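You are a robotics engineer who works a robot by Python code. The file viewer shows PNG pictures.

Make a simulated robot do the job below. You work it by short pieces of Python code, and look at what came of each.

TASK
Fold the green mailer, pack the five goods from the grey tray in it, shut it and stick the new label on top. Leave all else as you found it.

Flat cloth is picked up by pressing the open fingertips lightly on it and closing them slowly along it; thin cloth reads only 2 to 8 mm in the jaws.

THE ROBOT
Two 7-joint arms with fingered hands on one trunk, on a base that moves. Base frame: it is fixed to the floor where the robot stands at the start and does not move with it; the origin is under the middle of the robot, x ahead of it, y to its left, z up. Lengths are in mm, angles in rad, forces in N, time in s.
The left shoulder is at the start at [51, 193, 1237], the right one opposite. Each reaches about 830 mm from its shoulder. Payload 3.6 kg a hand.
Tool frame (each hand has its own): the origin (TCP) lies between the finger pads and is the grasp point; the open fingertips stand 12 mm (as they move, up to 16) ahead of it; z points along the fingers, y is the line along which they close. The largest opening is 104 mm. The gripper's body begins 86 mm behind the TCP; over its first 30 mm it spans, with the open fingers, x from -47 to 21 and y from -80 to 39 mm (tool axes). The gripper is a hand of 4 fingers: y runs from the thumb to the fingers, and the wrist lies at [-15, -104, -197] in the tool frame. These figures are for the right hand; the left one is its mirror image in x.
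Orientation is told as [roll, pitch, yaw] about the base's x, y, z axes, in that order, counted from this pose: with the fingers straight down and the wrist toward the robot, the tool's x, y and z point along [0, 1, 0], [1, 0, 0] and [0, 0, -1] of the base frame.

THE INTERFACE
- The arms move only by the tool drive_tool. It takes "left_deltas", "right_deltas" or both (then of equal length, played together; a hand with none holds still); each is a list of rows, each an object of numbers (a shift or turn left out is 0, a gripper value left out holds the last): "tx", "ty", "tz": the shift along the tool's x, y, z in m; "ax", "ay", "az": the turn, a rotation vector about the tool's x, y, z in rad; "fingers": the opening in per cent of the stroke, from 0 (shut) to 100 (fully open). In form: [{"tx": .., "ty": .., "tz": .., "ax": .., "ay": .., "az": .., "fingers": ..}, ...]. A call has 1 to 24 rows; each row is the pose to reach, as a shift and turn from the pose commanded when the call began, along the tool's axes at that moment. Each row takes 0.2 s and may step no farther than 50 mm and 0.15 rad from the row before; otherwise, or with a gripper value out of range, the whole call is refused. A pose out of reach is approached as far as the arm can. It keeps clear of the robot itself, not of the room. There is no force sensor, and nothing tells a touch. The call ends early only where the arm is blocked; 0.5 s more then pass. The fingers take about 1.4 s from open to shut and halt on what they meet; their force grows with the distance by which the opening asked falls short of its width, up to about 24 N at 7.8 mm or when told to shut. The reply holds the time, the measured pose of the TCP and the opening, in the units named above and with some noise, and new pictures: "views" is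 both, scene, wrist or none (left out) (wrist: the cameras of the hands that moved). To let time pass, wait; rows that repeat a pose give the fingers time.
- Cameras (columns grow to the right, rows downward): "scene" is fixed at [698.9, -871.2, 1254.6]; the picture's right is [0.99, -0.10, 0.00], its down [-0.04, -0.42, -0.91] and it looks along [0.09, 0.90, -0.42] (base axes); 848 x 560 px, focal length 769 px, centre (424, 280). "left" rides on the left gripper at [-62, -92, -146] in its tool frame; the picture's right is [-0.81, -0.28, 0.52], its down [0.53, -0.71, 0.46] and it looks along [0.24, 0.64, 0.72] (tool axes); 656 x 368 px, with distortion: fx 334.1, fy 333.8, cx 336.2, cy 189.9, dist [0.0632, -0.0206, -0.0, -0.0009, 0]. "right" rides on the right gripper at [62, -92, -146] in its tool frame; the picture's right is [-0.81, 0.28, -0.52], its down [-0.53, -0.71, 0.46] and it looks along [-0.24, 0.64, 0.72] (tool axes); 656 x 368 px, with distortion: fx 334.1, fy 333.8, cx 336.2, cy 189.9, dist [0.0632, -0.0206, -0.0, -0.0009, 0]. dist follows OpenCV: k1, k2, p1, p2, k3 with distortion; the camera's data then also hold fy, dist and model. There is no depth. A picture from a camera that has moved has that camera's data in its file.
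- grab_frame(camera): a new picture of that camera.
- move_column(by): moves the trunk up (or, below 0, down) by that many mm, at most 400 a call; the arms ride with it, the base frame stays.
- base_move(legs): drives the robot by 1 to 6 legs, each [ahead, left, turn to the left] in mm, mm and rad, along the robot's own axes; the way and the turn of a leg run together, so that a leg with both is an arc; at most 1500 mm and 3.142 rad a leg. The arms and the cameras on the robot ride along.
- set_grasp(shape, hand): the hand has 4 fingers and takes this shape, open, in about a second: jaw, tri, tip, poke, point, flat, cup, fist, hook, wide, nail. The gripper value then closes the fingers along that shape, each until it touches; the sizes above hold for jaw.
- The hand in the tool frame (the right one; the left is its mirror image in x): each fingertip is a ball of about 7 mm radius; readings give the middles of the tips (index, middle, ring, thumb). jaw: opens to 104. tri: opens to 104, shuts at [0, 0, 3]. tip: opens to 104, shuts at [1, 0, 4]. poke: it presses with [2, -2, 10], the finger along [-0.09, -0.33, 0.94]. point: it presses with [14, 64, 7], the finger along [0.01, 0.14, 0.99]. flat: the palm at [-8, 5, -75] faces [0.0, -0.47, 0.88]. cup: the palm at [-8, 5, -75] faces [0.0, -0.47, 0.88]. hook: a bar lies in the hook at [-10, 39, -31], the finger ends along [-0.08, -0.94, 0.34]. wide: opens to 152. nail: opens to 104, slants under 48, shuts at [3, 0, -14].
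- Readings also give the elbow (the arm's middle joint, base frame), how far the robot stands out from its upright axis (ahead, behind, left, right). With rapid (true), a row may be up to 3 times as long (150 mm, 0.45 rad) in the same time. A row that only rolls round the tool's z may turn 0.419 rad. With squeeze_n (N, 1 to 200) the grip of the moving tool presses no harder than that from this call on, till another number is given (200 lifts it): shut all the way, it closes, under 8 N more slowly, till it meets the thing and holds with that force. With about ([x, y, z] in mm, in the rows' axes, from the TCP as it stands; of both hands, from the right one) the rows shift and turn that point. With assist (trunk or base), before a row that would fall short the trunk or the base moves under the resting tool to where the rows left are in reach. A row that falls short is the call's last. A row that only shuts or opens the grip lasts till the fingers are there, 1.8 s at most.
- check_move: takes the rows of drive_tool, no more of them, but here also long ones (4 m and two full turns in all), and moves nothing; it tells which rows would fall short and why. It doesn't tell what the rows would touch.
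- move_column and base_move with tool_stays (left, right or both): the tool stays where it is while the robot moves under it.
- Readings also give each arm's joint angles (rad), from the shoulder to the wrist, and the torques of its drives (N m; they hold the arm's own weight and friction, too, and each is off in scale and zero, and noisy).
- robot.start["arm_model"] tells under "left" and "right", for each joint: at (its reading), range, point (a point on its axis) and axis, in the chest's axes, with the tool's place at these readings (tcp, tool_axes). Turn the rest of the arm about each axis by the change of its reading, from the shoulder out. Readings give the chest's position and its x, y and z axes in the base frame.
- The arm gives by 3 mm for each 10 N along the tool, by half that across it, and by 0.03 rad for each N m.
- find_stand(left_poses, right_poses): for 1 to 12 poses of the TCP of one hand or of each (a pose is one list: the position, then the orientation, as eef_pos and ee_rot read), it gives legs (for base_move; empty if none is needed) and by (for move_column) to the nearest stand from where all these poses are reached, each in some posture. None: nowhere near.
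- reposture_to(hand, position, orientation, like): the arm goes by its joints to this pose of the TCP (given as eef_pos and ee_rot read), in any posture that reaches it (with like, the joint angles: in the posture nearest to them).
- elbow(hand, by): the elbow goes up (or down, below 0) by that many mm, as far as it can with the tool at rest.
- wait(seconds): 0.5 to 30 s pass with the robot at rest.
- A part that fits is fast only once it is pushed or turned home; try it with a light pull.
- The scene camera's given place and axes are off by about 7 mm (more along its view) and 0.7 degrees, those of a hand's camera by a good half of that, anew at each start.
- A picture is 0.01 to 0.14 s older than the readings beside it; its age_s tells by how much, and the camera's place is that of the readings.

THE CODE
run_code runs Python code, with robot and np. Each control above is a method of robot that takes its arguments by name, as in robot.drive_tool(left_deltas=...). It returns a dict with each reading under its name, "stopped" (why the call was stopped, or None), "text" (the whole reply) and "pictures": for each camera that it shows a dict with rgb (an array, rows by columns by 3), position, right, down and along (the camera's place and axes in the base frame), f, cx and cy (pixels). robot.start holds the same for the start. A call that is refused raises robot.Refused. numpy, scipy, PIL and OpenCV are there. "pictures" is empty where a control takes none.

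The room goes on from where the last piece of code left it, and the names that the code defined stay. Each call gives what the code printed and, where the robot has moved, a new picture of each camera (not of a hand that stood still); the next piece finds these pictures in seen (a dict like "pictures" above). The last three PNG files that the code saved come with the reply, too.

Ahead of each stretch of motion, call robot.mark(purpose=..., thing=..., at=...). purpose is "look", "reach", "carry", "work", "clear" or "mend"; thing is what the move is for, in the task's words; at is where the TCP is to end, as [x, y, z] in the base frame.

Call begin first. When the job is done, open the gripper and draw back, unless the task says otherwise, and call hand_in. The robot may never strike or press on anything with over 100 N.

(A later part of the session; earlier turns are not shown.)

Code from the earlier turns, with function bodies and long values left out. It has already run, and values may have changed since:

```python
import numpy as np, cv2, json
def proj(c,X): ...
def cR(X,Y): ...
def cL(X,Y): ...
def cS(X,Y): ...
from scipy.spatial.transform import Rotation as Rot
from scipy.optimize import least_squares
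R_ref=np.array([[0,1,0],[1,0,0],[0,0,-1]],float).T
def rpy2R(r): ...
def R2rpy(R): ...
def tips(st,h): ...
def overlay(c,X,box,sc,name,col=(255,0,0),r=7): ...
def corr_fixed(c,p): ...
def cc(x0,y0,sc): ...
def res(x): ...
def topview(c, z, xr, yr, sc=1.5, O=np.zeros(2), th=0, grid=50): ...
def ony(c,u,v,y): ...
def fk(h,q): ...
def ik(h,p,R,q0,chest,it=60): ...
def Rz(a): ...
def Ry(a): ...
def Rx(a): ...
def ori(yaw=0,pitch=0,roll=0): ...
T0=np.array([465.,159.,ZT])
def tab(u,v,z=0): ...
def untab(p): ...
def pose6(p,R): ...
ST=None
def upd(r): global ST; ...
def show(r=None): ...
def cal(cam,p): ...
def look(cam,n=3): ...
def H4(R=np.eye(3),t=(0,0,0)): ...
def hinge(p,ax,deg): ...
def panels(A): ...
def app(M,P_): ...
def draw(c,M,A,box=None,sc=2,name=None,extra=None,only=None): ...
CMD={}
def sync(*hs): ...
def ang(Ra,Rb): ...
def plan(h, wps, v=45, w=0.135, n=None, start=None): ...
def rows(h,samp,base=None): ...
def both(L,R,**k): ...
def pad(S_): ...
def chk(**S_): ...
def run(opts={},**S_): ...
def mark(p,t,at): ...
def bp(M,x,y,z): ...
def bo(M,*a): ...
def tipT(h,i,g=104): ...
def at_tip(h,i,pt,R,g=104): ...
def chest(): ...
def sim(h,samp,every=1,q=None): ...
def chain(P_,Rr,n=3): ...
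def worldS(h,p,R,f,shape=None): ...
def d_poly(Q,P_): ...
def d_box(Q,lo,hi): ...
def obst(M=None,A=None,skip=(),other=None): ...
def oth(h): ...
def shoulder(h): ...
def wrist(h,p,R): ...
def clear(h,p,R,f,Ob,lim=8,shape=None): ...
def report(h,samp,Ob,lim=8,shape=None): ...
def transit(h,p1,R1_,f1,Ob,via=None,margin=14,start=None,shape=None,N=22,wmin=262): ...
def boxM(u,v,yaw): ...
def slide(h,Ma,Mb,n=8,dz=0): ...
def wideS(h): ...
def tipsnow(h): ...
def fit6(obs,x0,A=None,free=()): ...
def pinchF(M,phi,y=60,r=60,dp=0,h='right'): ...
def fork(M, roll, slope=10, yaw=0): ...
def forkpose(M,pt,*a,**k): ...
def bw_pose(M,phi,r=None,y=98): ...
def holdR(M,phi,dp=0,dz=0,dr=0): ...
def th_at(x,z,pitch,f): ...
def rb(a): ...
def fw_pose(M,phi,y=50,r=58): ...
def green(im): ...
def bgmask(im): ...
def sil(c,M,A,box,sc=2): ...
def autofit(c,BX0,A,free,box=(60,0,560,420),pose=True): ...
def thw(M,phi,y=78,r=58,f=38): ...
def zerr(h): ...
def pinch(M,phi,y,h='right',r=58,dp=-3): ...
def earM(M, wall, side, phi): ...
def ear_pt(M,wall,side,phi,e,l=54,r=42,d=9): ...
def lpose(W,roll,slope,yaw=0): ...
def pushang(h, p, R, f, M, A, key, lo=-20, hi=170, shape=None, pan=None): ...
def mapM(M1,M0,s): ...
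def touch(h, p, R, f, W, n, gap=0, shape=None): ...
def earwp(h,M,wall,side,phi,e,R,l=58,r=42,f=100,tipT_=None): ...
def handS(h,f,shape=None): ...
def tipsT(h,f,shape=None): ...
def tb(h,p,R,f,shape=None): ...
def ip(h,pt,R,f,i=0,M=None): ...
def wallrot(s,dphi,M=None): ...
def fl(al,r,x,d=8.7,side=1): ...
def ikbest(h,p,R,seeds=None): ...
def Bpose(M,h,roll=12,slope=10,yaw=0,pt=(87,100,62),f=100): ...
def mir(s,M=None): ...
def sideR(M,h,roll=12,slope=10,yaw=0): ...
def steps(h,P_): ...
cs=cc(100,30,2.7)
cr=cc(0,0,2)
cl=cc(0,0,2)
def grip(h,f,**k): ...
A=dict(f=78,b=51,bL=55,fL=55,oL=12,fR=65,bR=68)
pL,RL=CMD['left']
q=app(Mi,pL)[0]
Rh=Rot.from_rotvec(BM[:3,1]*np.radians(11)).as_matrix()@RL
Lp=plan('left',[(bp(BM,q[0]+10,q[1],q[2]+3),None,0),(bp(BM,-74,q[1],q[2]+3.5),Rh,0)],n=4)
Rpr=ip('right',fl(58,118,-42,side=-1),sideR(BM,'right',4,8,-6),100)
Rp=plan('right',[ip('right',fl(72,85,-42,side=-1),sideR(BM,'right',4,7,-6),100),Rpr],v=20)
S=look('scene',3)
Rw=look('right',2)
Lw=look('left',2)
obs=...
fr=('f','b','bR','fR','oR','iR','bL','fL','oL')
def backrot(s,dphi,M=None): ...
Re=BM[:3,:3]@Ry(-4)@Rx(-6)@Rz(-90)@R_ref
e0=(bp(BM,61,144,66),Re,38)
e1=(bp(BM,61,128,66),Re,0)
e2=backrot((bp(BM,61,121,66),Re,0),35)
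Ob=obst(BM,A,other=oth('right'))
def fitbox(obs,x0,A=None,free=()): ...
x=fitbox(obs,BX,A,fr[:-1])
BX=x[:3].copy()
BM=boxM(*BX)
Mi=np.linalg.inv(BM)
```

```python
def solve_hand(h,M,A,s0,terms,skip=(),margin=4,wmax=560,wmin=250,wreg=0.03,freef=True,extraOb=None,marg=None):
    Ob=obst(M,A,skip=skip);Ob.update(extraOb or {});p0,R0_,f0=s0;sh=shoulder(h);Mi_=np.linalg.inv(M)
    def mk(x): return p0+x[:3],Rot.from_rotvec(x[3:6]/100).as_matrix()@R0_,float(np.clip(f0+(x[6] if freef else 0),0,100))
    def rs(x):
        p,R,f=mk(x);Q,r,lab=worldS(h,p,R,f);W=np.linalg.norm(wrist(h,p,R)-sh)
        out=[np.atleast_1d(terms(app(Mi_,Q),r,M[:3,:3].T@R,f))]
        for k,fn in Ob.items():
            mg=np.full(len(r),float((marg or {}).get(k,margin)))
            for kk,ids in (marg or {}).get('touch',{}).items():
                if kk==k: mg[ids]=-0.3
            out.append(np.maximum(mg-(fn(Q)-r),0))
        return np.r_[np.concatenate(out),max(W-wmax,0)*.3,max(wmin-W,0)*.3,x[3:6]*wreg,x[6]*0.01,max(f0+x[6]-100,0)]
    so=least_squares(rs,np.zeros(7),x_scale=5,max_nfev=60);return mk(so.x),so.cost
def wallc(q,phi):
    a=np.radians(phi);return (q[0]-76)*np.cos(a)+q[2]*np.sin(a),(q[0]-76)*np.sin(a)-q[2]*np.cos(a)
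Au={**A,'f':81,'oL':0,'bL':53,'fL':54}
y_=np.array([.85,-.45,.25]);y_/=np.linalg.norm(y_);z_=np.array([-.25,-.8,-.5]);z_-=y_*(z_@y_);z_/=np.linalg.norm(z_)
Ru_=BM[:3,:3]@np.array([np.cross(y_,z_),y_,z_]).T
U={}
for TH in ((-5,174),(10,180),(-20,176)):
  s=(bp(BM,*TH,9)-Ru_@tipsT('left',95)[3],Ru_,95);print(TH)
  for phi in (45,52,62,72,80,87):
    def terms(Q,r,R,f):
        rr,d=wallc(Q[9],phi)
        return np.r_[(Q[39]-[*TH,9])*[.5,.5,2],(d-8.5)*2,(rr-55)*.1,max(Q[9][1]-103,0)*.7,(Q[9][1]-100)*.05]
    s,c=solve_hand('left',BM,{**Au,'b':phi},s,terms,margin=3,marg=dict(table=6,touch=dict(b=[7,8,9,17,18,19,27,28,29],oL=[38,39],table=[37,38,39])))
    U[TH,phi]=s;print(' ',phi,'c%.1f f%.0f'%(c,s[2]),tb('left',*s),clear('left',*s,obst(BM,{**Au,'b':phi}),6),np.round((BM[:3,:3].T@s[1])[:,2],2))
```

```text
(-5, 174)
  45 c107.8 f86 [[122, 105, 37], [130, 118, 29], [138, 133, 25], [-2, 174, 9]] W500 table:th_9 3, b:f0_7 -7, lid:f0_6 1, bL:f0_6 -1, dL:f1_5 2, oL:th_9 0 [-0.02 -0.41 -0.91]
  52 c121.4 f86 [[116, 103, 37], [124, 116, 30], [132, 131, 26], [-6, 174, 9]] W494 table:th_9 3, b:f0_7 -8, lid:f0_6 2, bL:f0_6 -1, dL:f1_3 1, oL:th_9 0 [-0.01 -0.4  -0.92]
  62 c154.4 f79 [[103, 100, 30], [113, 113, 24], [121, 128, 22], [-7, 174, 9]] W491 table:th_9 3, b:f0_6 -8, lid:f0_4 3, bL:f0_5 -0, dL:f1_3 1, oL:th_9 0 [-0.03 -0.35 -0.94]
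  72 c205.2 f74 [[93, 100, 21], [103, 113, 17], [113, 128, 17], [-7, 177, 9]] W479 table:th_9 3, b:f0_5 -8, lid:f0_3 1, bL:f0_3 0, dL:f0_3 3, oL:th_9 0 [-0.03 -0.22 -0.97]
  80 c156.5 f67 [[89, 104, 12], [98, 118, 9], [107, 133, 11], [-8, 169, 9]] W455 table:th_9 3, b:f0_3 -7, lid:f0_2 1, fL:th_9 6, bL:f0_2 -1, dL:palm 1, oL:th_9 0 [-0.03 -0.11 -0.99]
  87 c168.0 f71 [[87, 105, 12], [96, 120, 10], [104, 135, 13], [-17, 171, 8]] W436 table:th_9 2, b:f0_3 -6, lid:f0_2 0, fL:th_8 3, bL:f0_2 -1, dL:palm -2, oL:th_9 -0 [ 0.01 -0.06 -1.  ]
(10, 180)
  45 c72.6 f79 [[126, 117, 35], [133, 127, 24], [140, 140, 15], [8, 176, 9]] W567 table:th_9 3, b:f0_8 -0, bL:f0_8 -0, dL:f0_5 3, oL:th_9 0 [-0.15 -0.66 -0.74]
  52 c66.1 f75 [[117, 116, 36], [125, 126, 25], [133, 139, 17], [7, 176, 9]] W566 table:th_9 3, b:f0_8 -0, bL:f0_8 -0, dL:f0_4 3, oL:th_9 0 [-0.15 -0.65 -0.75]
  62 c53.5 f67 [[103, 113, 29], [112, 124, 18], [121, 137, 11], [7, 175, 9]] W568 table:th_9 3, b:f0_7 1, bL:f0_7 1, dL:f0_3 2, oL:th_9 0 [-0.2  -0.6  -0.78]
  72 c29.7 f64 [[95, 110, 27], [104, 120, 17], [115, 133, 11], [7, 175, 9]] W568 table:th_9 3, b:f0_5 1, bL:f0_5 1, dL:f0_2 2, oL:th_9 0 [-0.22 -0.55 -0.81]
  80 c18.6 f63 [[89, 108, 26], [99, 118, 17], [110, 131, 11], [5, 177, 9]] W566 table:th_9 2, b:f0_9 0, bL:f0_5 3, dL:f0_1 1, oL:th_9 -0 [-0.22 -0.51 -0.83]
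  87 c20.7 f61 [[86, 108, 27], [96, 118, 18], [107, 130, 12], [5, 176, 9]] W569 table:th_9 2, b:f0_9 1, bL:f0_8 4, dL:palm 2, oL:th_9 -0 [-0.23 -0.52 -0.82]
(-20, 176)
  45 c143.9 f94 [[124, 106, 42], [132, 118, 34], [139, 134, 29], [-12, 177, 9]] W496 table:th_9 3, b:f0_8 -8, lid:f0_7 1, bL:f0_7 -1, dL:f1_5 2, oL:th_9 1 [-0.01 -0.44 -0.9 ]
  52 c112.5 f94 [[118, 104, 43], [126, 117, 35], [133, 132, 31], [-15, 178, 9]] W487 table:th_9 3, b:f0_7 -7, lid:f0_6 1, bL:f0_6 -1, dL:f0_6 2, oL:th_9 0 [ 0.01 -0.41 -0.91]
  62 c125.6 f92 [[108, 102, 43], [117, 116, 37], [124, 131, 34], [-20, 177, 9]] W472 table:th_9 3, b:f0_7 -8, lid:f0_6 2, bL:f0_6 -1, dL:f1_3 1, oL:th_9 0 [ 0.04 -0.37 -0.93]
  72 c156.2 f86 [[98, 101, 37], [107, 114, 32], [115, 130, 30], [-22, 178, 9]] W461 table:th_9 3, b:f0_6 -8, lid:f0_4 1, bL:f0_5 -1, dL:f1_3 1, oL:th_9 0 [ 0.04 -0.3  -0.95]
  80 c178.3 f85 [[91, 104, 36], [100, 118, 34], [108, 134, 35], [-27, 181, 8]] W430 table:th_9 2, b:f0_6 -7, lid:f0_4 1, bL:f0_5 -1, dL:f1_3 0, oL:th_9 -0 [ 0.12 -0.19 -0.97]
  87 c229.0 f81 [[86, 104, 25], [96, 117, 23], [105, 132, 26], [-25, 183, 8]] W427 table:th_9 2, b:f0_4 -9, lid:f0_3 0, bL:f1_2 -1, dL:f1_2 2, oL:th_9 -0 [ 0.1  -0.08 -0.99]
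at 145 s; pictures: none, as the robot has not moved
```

```python
BXt=np.array([78,-62,8.]);BMt=boxM(*BXt);Mi=np.linalg.inv(BMt)
y_=np.array([.86,-.45,.25]);y_/=np.linalg.norm(y_);z_=np.array([-.35,-.85,-.33]);z_-=y_*(z_@y_);z_/=np.linalg.norm(z_)
Ru_=BMt[:3,:3]@np.array([np.cross(y_,z_),y_,z_]).T
U={}
for TH in ((-5,176),(8,178)):
  print(TH);s=None
  for phi in (87,80,72,62,52,45):
    if s is None: s=(bp(BMt,88,98,50)-Ru_@tipsT('left',72)[0],Ru_,72)
    else: s=(s[0]+BMt[:3,0]*4,s[1],min(s[2]+5,100))
    def terms(Q,r,R,f):
        rr,d=wallc(Q[9],phi)
        return np.r_[(Q[39]-[*TH,9])*[.5,.5,2],(d-8.5)*2,(rr-55)*.15,max(Q[9][1]-103,0)*.7,(Q[9][1]-100)*.05]
    s,c=solve_hand('left',BMt,{**Au,'b':phi},s,terms,margin=3,marg=dict(table=6,touch=dict(b=[7,8,9,17,18,19,27,28,29],oL=[38,39],table=[37,38,39])))
    U[TH,phi]=s;print(' ',phi,'c%.1f f%.0f'%(c,s[2]),tb('left',*s),clear('left',*s,obst(BMt,{**Au,'b':phi}),6),np.round((BMt[:3,:3].T@s[1])[:,2],2))
print(ikbest('left',*s[:2]))
```

```text
(-5, 176)
  87 c0.2 f73 [[87, 102, 54], [96, 105, 40], [106, 111, 27], [-5, 176, 9]] W541 table:th_9 3, tray:wr3 3, b:f0_9 0, oL:th_9 0 [-0.42 -0.8  -0.42]
  80 c0.0 f77 [[94, 100, 53], [102, 102, 38], [111, 109, 25], [-5, 176, 9]] W540 table:th_9 3, tray:wr2 4, b:f0_9 0, oL:th_9 0 [-0.42 -0.8  -0.43]
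  72 c0.0 f81 [[101, 99, 50], [109, 103, 35], [117, 109, 21], [-5, 176, 9]] W536 table:th_9 3, tray:wr2 4, b:f0_9 0, bL:f0_6 4, oL:th_9 0 [-0.41 -0.81 -0.42]
  62 c0.9 f82 [[108, 100, 41], [114, 104, 26], [121, 111, 12], [-4, 176, 9]] W535 table:th_9 3, tray:wr2 3, b:f0_9 1, bL:f0_6 2, oL:th_9 0 [-0.42 -0.81 -0.41]
  52 c13.1 f87 [[120, 106, 41], [126, 110, 25], [132, 117, 11], [-3, 177, 9]] W525 table:th_9 3, tray:wr2 2, b:f0_7 0, bL:f0_7 0, dL:f0_3 4, oL:th_9 0 [-0.36 -0.84 -0.41]
  45 c26.7 f92 [[130, 109, 40], [135, 113, 24], [140, 121, 10], [-4, 176, 9]] W515 table:th_9 3, tray:wr2 2, b:f0_7 -1, lid:f0_8 5, bL:f0_7 -1, dL:f0_4 2, oL:th_9 0 [-0.32 -0.85 -0.41]
(8, 178)
  87 c0.3 f68 [[87, 103, 54], [97, 105, 40], [108, 111, 28], [8, 178, 9]] W560 table:th_9 3, b:f0_9 0, oL:th_9 0 [-0.45 -0.77 -0.45]
  80 c0.0 f72 [[94, 100, 53], [103, 102, 38], [114, 108, 26], [8, 178, 9]] W558 table:th_9 3, b:f0_9 0, oL:th_9 0 [-0.45 -0.77 -0.45]
  72 c0.0 f75 [[101, 99, 50], [109, 102, 35], [119, 109, 22], [8, 178, 9]] W553 table:th_9 3, b:f0_9 0, bL:f0_6 6, oL:th_9 0 [-0.44 -0.78 -0.45]
  62 c0.0 f78 [[109, 99, 45], [116, 102, 29], [125, 109, 16], [8, 178, 9]] W553 table:th_9 3, tray:wr2 5, b:f0_9 0, bL:f0_5 3, dL:f0_3 4, oL:th_9 0 [-0.45 -0.79 -0.42]
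  52 c7.6 f80 [[119, 104, 40], [125, 108, 24], [132, 115, 10], [9, 179, 9]] W548 table:th_9 3, tray:wr2 2, b:f0_9 1, bL:f0_6 2, dL:f0_3 2, oL:th_9 0 [-0.42 -0.81 -0.41]
  45 c28.1 f85 [[128, 109, 39], [134, 113, 23], [140, 121, 9], [6, 178, 9]] W531 table:th_9 3, tray:wr2 2, b:f0_7 -0, bL:f0_7 -0, dL:f0_4 1, oL:th_9 0 [-0.36 -0.84 -0.41]
[ 0.94  0.4  -0.12  1.14  1.75 -1.25 -0.35] e0/0.00 m0.75 j6 W531 elb[-207.  269.  101.]
at 145 s; pictures: none, as the robot has not moved
```

```python
Mi=np.linalg.inv(BM)
def earframe(phi,e,wall='b',side=1):
    a=np.radians(phi);b=np.radians(e);sx=1 if wall=='b' else -1
    w=np.array([sx*np.cos(a),0,np.sin(a)]);d=np.array([-sx*np.sin(b)*np.sin(a),side*np.cos(b),np.sin(b)*np.cos(a)])
    n=np.array([sx*np.cos(b)*np.sin(a),side*np.sin(b),-np.cos(b)*np.cos(a)]);return np.array([sx*76,side*117.5,0]),w,d,n
o,w_,d_,n_=earframe(52,54)
g=np.radians(40);z_=-w_*np.cos(g)-d_*np.sin(g)
Rb_=np.array([np.cross(n_,z_),n_,z_]).T
Rb_=Rot.from_rotvec(z_*np.radians(6)).as_matrix()@Rb_   # the left pinch sets the board about 6 degrees round
Pe=o+w_*46+d_*42
e0=(bp(BM,*Pe),BM[:3,:3]@Rb_,32);eh=(e0[0]-e0[1][:,2]*55,e0[1],34);e2=backrot((e0[0],e0[1],0),34)
A['f']=81
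Ob=obst(BM,A,other=oth('right'))
for s in (eh,e0): print(tb('left',*s),clear('left',*s,Ob,25),ikbest('left',*s[:2]))
print(tb('left',*e2),clear('left',*e2,obst(BM,{**A,'b':86,'oL':0},other=oth('right')),25),ikbest('left',*e2[:2]))
pL,RL=CMD['left'];up=(pL+[0,0,62]+BM[:3,1]*8,RL,26)
tr=transit('left',*eh,Ob,start=up,margin=30)
Lp=plan('left',[(pL+[0,0,35],RL,26),up]+tr,start=(pL,RL,26),v=36)
for s in Lp: print(tb('left',*s),clear('left',*s,Ob,30))
chk(left=Lp+[e0,e2]);sim('left',Lp+plan('left',[e0,e2],start=eh),3)
```

```text
[[104, 183, 94], [90, 192, 91], [77, 203, 92], [62, 136, 117]] W493  [ 1.78  0.48 -1.14  1.32  0.95 -1.6   1.54] e0/0.00 m0.41 j6 W493 elb[-73. 271. 277.]
[[100, 161, 44], [86, 170, 41], [73, 181, 42], [60, 117, 66]] W488 bL:f0_9 21 [ 1.61  0.41 -1.02  1.32  0.77 -1.6   1.53] e0/0.00 m0.40 j6 W488 elb[-82. 250. 230.]
[[55, 143, 49], [45, 152, 39], [34, 163, 32], [41, 135, 46]] W341 fL:th_2 22, bL:f0_9 -3, oL:f2_9 24 [ 0.86  0.32 -0.42  1.92  0.04 -1.3   1.38] e0/0.00 m0.59 j4 W341 elb[-225.  237.   79.]
left transit worst 0.3
[[-52, -14, 86], [-48, 2, 85], [-44, 18, 89], [-104, 3, 89]] W293 f:th_9 11
[[-47, -1, 114], [-44, 16, 113], [-40, 32, 116], [-100, 15, 116]] W295 
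[[-26, 23, 116], [-25, 40, 115], [-23, 56, 118], [-82, 32, 120]] W314 
[[-7, 45, 117], [-8, 62, 115], [-8, 78, 118], [-65, 47, 123]] W333 
[[11, 66, 117], [8, 83, 115], [5, 99, 117], [-47, 61, 124]] W353 
[[30, 89, 118], [24, 105, 116], [20, 121, 117], [-29, 76, 128]] W376 
[[49, 114, 121], [42, 130, 118], [36, 145, 120], [-8, 94, 133]] W401 
[[69, 140, 124], [59, 154, 121], [51, 169, 122], [14, 113, 138]] W429 
[[85, 161, 120], [74, 174, 117], [64, 188, 118], [33, 127, 137]] W454 bL:f1_9 30
[[96, 175, 110], [84, 186, 107], [72, 199, 108], [49, 134, 130]] W475 bL:f1_9 30
[[104, 183, 94], [90, 192, 91], [77, 203, 92], [62, 136, 117]] W493 
13 rows: every row is in reach
left fingertips at the last pose, as now bent (base frame): [[619.0, 269.0, 849.0], [606.0, 277.0, 839.0], [592.0, 282.0, 831.0], [606.0, 263.0, 846.0]]
  1 [ 1.24  0.38 -0.89  2.18  0.52 -1.74  0.76] e0 m0.27 j6 elb [-140.  243.  141.] wr [-61.   9. 292.]
  4 [ 1.66  0.6  -1.16  2.05  0.84 -1.57  1.17] e0 m0.43 j6 elb [-98. 303. 250.] wr [-10.  38. 327.]
  7 [ 1.87  0.63 -1.33  1.78  1.01 -1.49  1.4 ] e0 m0.52 j6 elb [-89. 311. 301.] wr [ 63.  68. 340.]
  10 [ 1.95  0.56 -1.4   1.43  1.12 -1.47  1.55] e0 m0.54 j6 elb [-75. 292. 319.] wr [136.  95. 338.]
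  13 [ 1.83  0.55 -1.44  1.45  0.99 -1.35  1.77] e0 m0.65 j6 elb [-80. 288. 283.] wr [122.  81. 267.]
  16 [ 1.53  0.73 -1.28  1.84  0.45 -1.24  2.03] e0 m0.67 j4 elb [-135.  337.  226.] wr [ 31. 100. 218.]
  17 [ 1.37  0.76 -1.19  1.92  0.25 -1.2   2.07] e0 m0.59 j4 elb [-159.  344.  199.] wr [  5. 106. 196.]
at 145 s; pictures: scene
```

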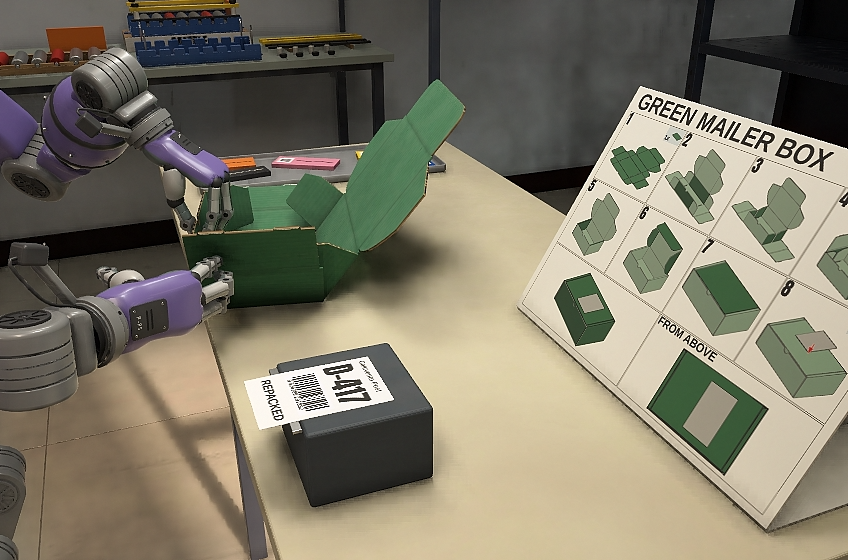

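```python
mark('reach','mailer: back-left ear',eh[0])
grip('left',26)
S=look('scene',1);print('after release:');draw(S,BM,A,(150,130,480,330),3,'s0.png')
run(left=Lp)
S=look('scene',3);Rw=look('right',2);Lw=look('left',2)
draw(S,BM,A,(150,130,480,330),4,'s.png');draw(Lw,BM,A,(0,0,656,368),2,'l.png');draw(Rw,BM,A,(100,0,500,368),3,'r.png')
```

```text
left gap 38.9 
after release:
left err [-0.5 -1.5 -1.6] ang 0.007 gap 50.5 q [ 1.49  0.22 -0.51  1.32  0.4  -1.86  1.22] elb [-84. 204. 200.]
at 149 s; pictures: scene, left, s.png, l.png, r.png
```

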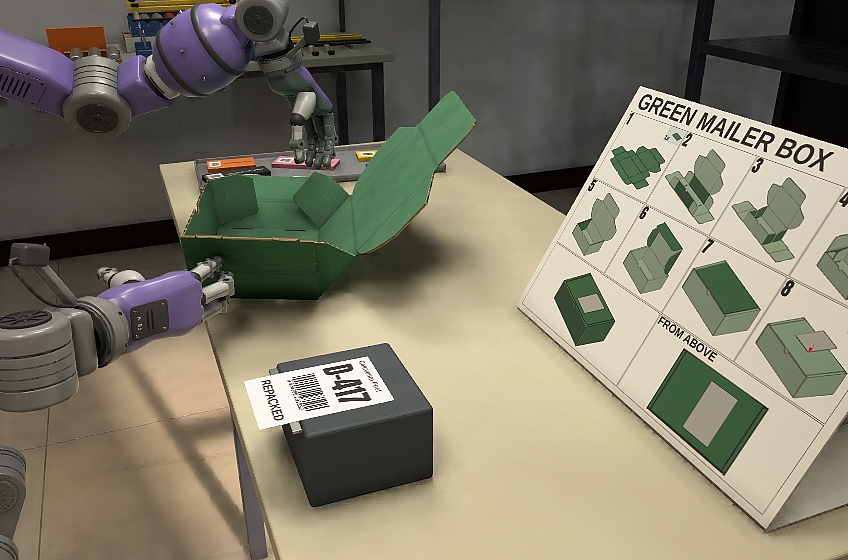

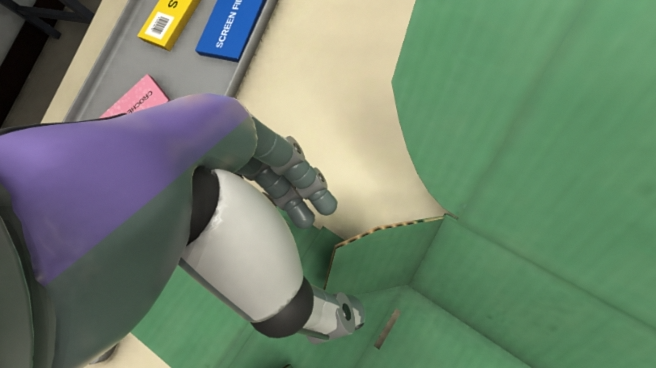

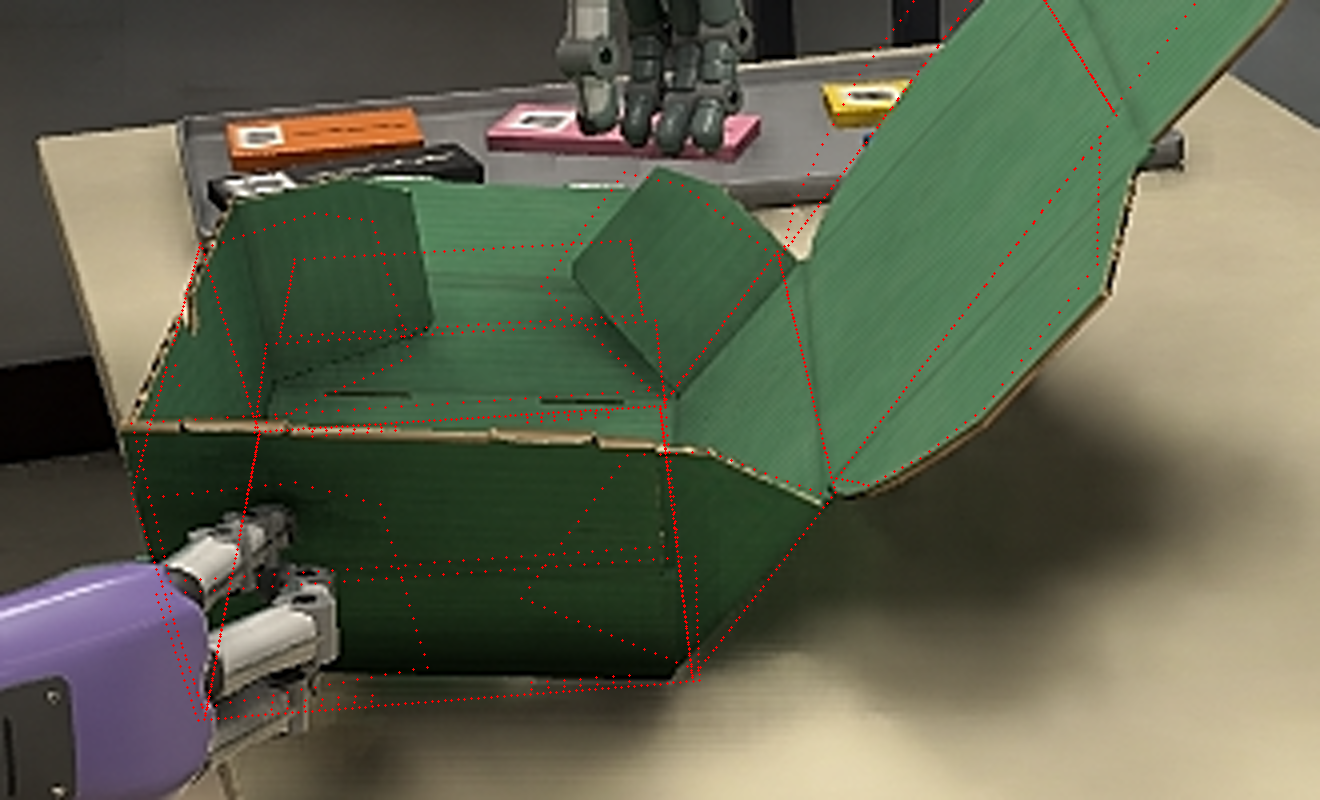

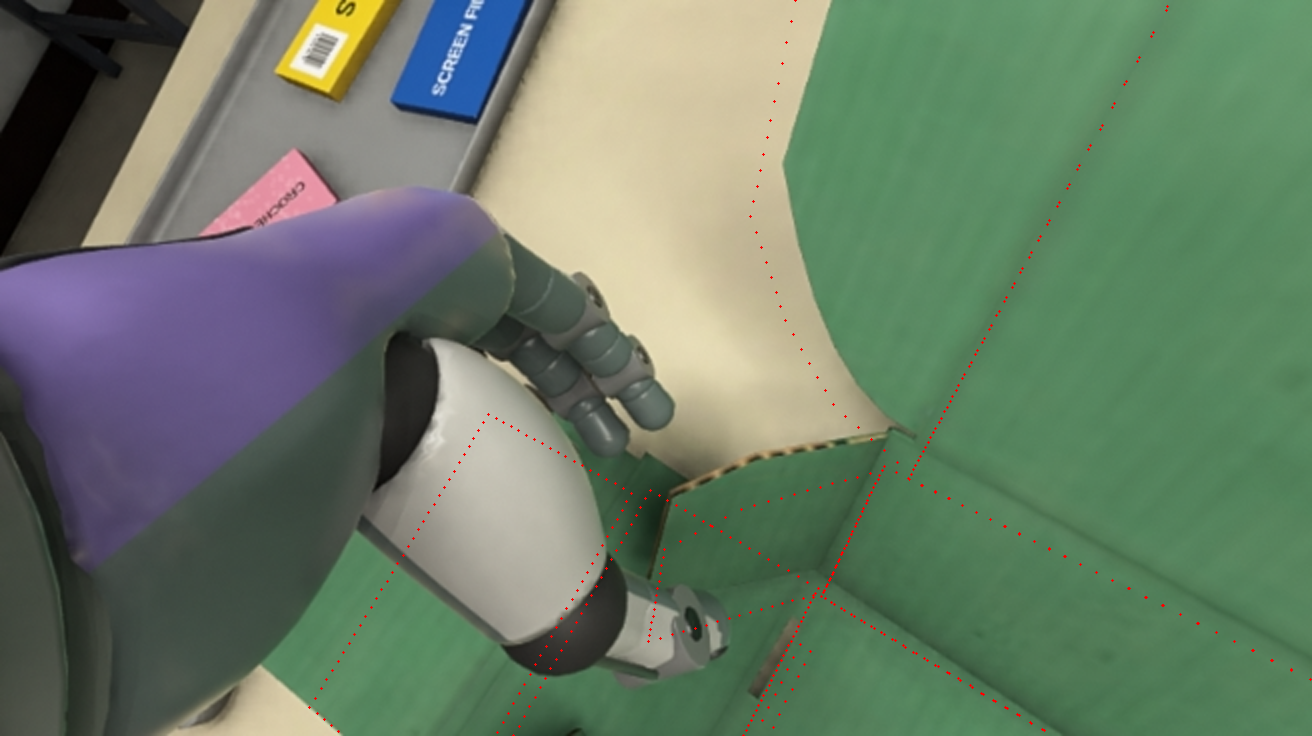

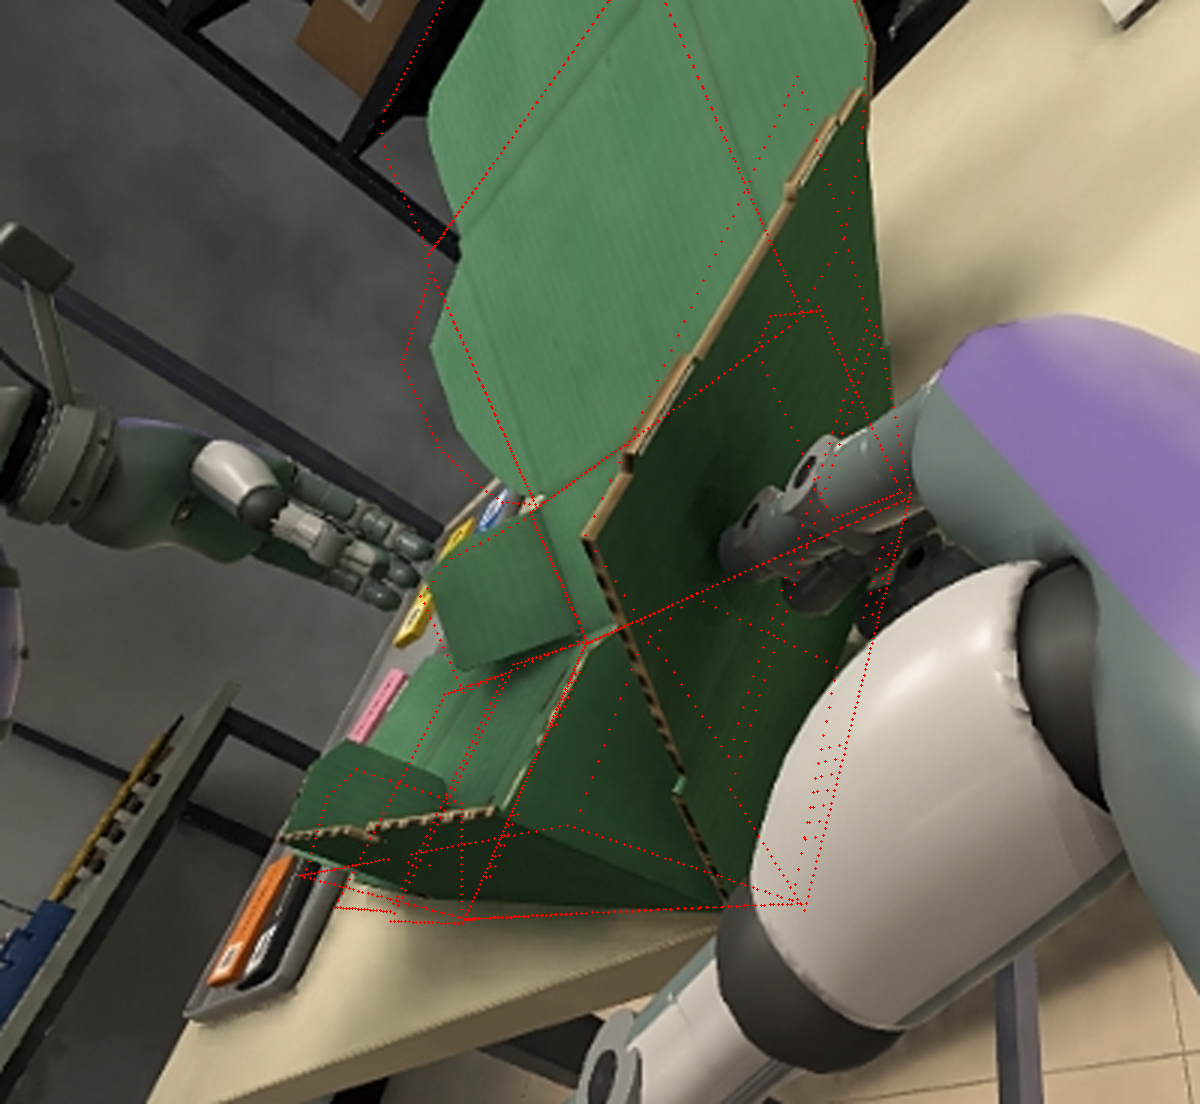

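```python
def fit6(obs,x0,A=None,free=()):
    A=dict(A or {})
    def MM(x): return boxM(*x[:3])@H4(Ry(x[4])@Rx(x[5]),(0,0,x[3]))
    def rs(x):
        M=MM(x);P_=panels({**A,**dict(zip(free,x[6:]))});r=[]
        for c,uv,n,i in obs: r+=list(proj(c,app(M,P_[n][i] if n else np.array(i,float)))[0]-uv)
        return np.array(r)
    so=least_squares(rs,np.r_[x0[:3],0,0,0,[A.get(k,0) for k in free]],loss='soft_l1',f_scale=1.5)
    so=least_squares(rs,so.x,loss='cauchy',f_scale=1.5);e=np.hypot(*so.fun.reshape(-1,2).T)
    print(so.x[:6].round(1),{k:round(float(v),1) for k,v in zip(free,so.x[6:])},'median %.1f'%np.median(e),'bad',[(obs[i][2],obs[i][3],round(e[i])) for i in np.where(e>4)[0]])
    return so.x,MM(so.x)
cs=cc(150,130,4);cr=cc(100,0,3)
obs=[(S,cs(121,430),'iR',3),(S,cs(659,446),'iR',2),(S,cs(672,678),'oR',1),(S,cs(825,503),'bR',4),(S,cs(1110,294),'dR',4),(S,cs(658,167),'bL',2),(S,cs(572,268),'bL',1),(S,cs(798,261),'bL',4),(S,cs(432,326),'fL',1),(S,cs(410,192),'fL',2),(S,cs(233,206),'fL',4),(S,cs(678,397),'base',2),
(Lw,cl(671,492),'bL',2),(Lw,cl(888,431),'bL',4),(Lw,cl(783,163),'dL',3),(Lw,cl(645,453),'oL',2),(Lw,cl(820,572),'base',2),
(Rw,cr(587,537),'iR',3),(Rw,cr(862,90),'iR',2),(Rw,cr(500,810),'fR',4),(Rw,cr(421,582),'bL',2),(Rw,cr(457,669),'bL',1),(Rw,cr(431,347),'dL',4),(Rw,cr(677,797),'oR',3),(Rw,cr(285,837),'fL',4)]
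fr=('f','b','oR','iR','bL','fL','oL')
x6,M6=fit6(obs,BX,A,fr);A6={**A,**dict(zip(fr,x6[6:]))}
print(app(M6,panels(A6)['base'])[:,2].round(1)-T0[2])
draw(S,M6,A6,(150,130,480,330),4,'s.png');draw(Lw,M6,A6,(0,0,656,368),2,'l.png')
```

```text
[ 98.6 -51.6 -15.    7.2   4.7  -0.1] {'f': 80.9, 'b': 51.5, 'oR': 48.7, 'iR': 1.2, 'bL': 51.8, 'fL': 54.0, 'oL': 19.4} median 1.2 bad [('dL', 3, 5), ('base', 2, 6)]
[14.86899572  2.46899572  2.26899572 14.56899572]
at 149 s; pictures: s.png, l.png
```

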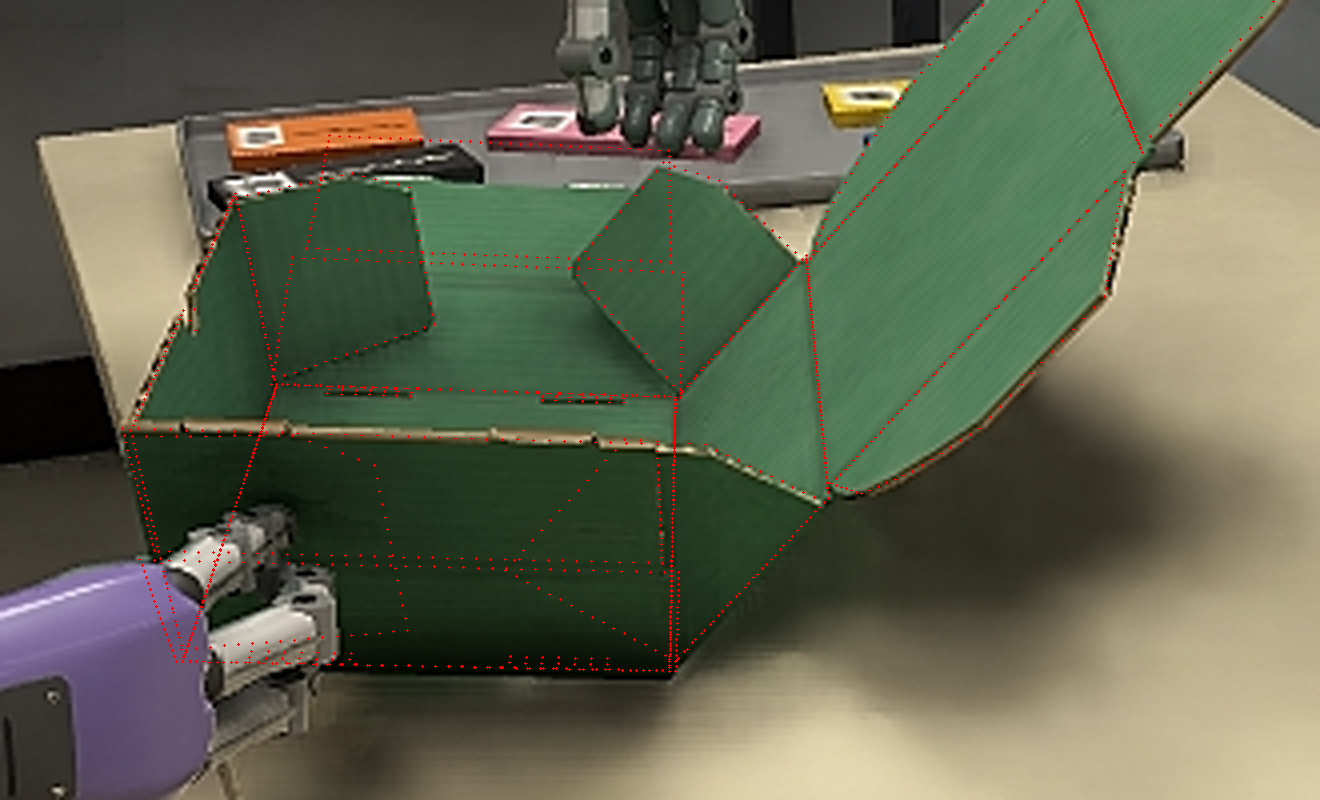

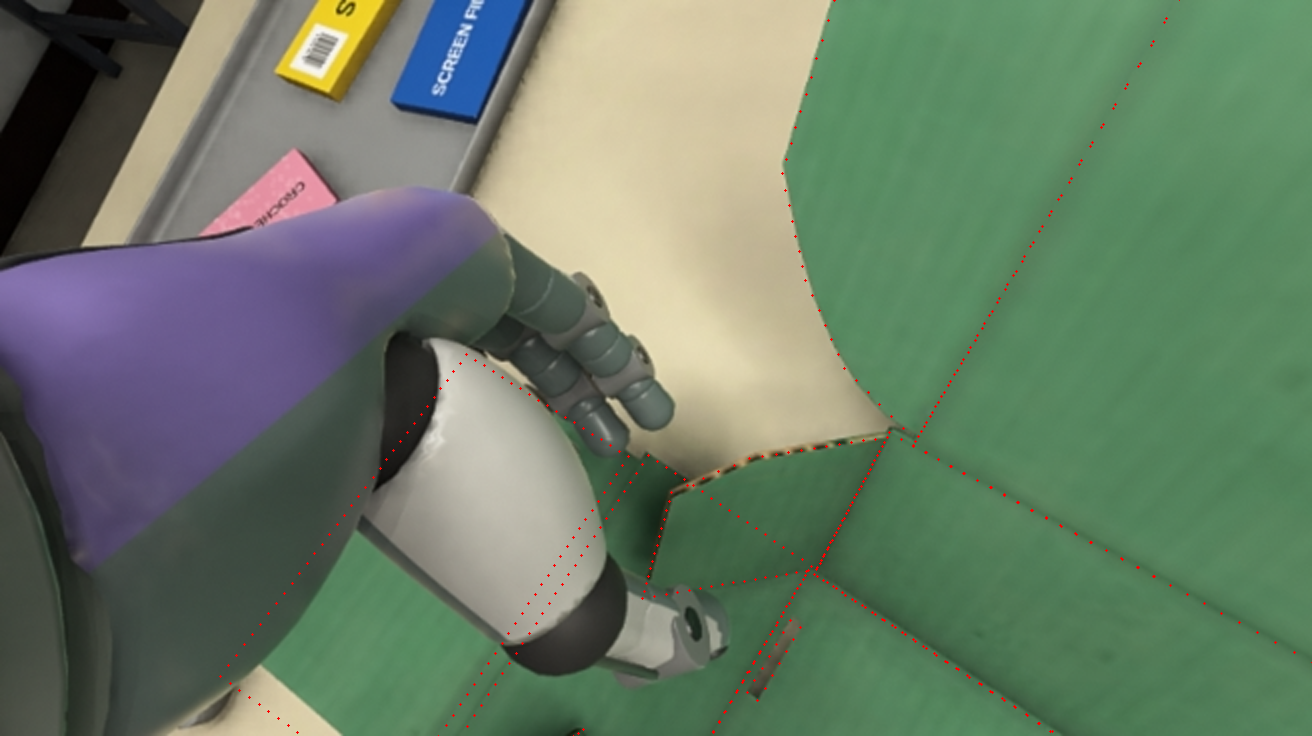

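```python
o,w_,d_,n_=earframe(51.5,52)
g=np.radians(38);z_=-w_*np.cos(g)-d_*np.sin(g)
Rb_=Rot.from_rotvec(z_*np.radians(6)).as_matrix()@np.array([np.cross(n_,z_),n_,z_]).T
Pe=o+w_*47+d_*42
e0=(bp(M6,*Pe)+[0,0,1],M6[:3,:3]@Rb_,24)
Lp=plan('left',[(e0[0]-e0[1][:,2]*28,e0[1],32),e0],v=20)
Mi=np.linalg.inv(M6);Ob=obst(M6,{**A6,'oL':16})
for s in Lp: print(tb('left',*s),clear('left',*s,Ob,16))
mark('reach','mailer: back-left ear',e0[0])
run(left=Lp)
grip('left',0)
Lp=[backrot((e0[0],e0[1],0),a,M6) for a in np.linspace(0,38,7)[1:]]
mark('work','mailer: back wall upright',Lp[-1][0])
run(left=Lp)
S=look('scene',3);Rw=look('right',2);Lw=look('left',2)
BX=np.array([98.5,-51.6,-15.]);BM=boxM(*BX);Mi=np.linalg.inv(BM)
A.update(f=81,b=85,oR=52,iR=1,bL=52,fL=54,oL=5,bR=85,fR=82)
draw(S,BM,A,(150,30,480,330),3.6,'s.png');draw(Lw,BM,A,(0,0,656,368),2,'l.png');draw(Rw,BM,A,(100,0,500,368),3,'r.png')
```

```text
[[99, 174, 78], [85, 183, 75], [72, 194, 76], [57, 129, 101]] W524 
[[103, 167, 62], [89, 177, 60], [76, 188, 61], [64, 127, 85]] W539 
[[98, 157, 46], [84, 167, 44], [72, 178, 45], [64, 123, 66]] W535 bL:f0_9 16
left err [-0.8 -1.2 -3.4] ang 0.005 gap 35.2 q [ 1.57  0.2  -0.69  1.04  0.54 -1.71  1.15] elb [-74. 191. 223.]
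left gap 0.0 
left err [-1.6 -0.7 -1.5] ang 0.003 gap 0.0 q [ 1.02  0.51 -0.6   1.86  0.25 -1.25  1.46] elb [-195.  291.  118.]
at 154 s; pictures: scene, left, s.png, l.png, r.png
```

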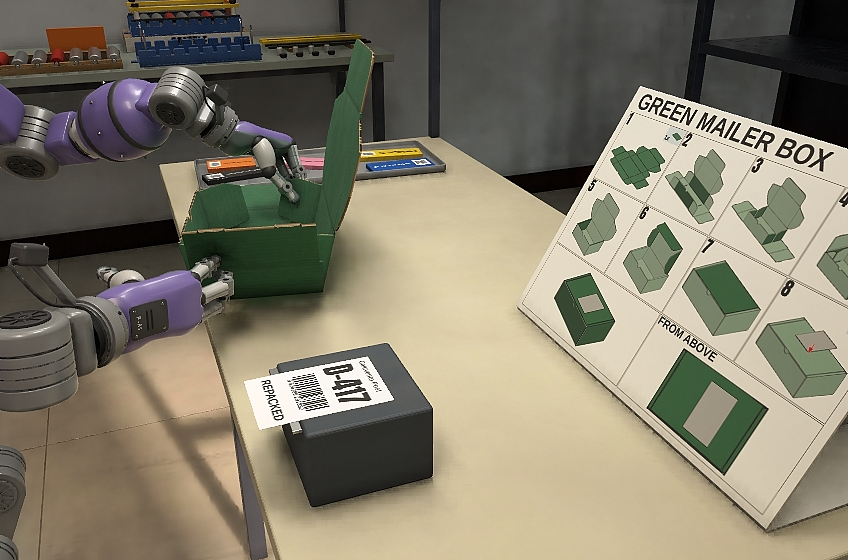

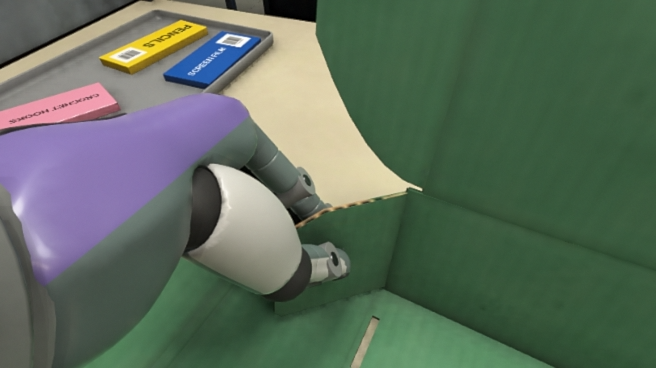

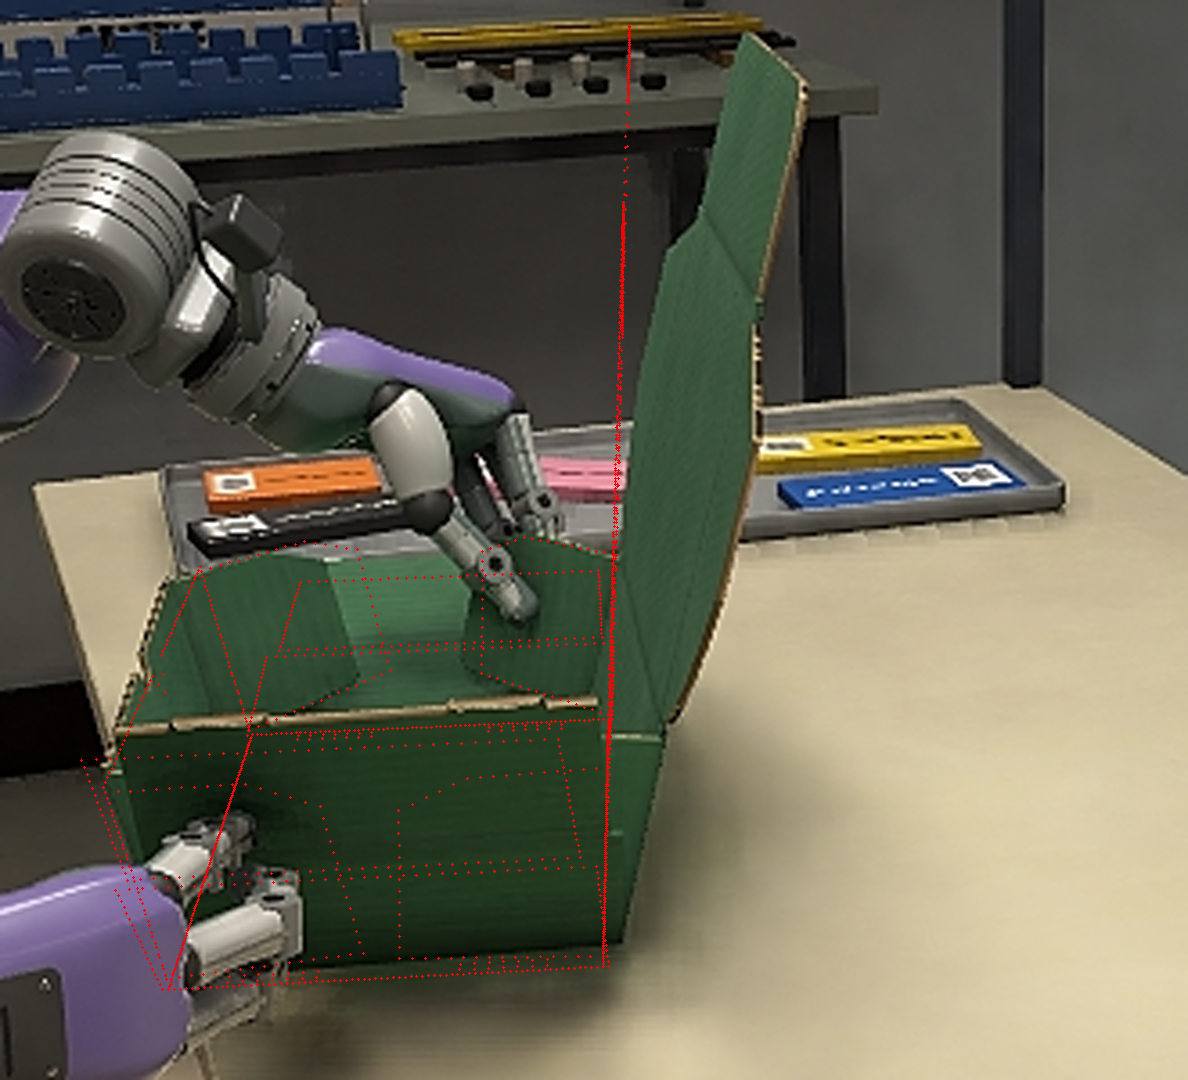

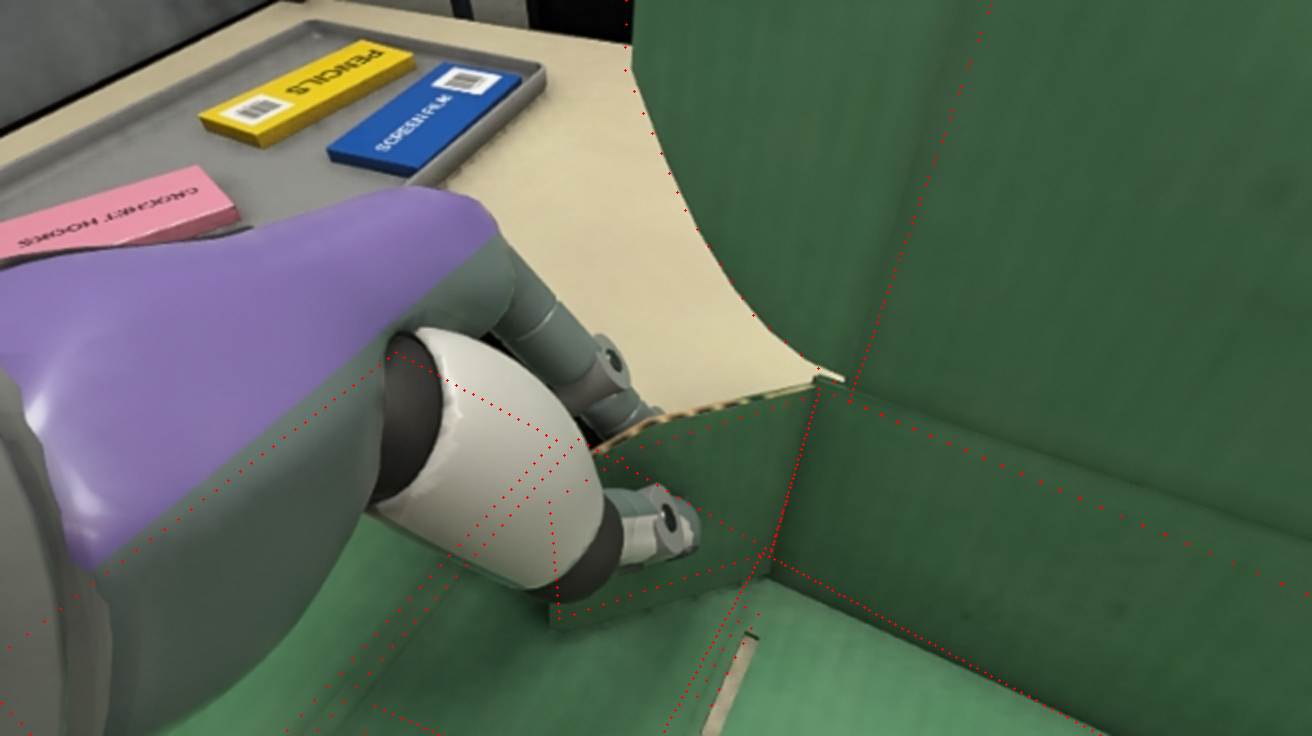

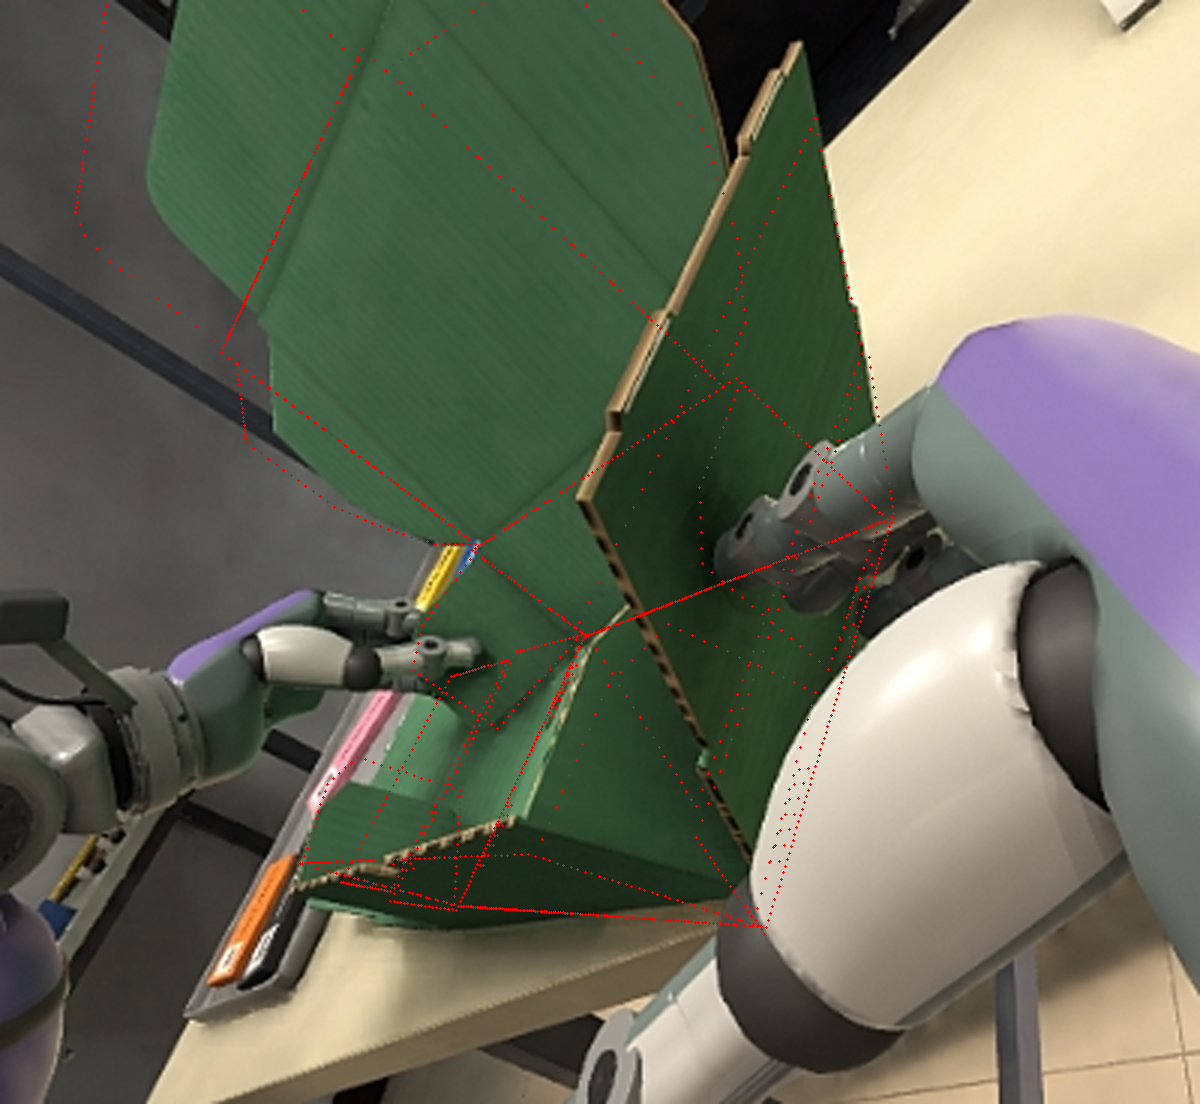

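```python
cs=cc(150,30,3.6);cr=cc(100,0,3)
obs=[(S,cs(118,734),'iR',3),(S,cs(598,701),'iR',2),(S,cs(622,942),'oR',1),(S,cs(622,832),'oR',2),(S,cs(664,736),'bR',4),(S,cs(758,442),'dR',4),(S,cs(762,300),'lid',1),(S,cs(668,252),'dL',4),(S,cs(616,556),'bL',4),(S,cs(359,677),'fL',1),(S,cs(324,562),'fL',2),(S,cs(168,580),'fL',4),(S,cs(108,770),'fR',4),(S,cs(464,665),'bL',1),
(Lw,cl(815,382),'bL',4),(Lw,cl(632,66),'dL',3),(Lw,cl(770,576),'base',2),(Lw,cl(552,622),'bL',1),
(Rw,cr(583,497),'iR',3),(Rw,cr(800,43),'iR',2),(Rw,cr(520,820),'fR',4),(Rw,cr(273,431),'dL',4),(Rw,cr(702,770),'oR',3),(Rw,cr(857,307),'oR',2),(Rw,cr(297,887),'fL',4),(Rw,cr(697,38),'dR',4),(Rw,cr(482,731),'bL',1)]
fr=('f','b','oR','iR','bL','fL','lid')
x6,M6=fit6(obs,BX,A,fr);A6={**A,**dict(zip(fr,x6[6:]))}
print(app(M6,panels(A6)['base'])[:,2].round(1)-T0[2],app(np.linalg.inv(M6),tips(ST,'left')).round(),app(np.linalg.inv(M6),tips(ST,'right')).round())
draw(S,M6,A6,(150,30,480,330),3.6,'s.png');draw(Rw,M6,A6,(100,0,500,368),3,'r.png')
```

```text
[ 95.9 -58.5 -11.3   6.9  -0.1  -2.7] {'f': 79.2, 'b': 75.1, 'oR': 48.8, 'iR': 2.0, 'bL': 46.3, 'fL': 53.4, 'lid': -0.2} median 1.0 bad [('base', 2, 5), ('dR', 4, 70)]
[13.76899572 13.86899572  2.66899572  2.46899572] [[ 65. 142.  49.]
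 [ 53. 151.  42.]
 [ 39. 162.  35.]
 [ 52. 137.  48.]] [[ -43. -201.   80.]
 [ -39. -202.   62.]
 [ -38. -207.   46.]
 [-156. -217.   81.]]
at 154 s; pictures: s.png, r.png
```

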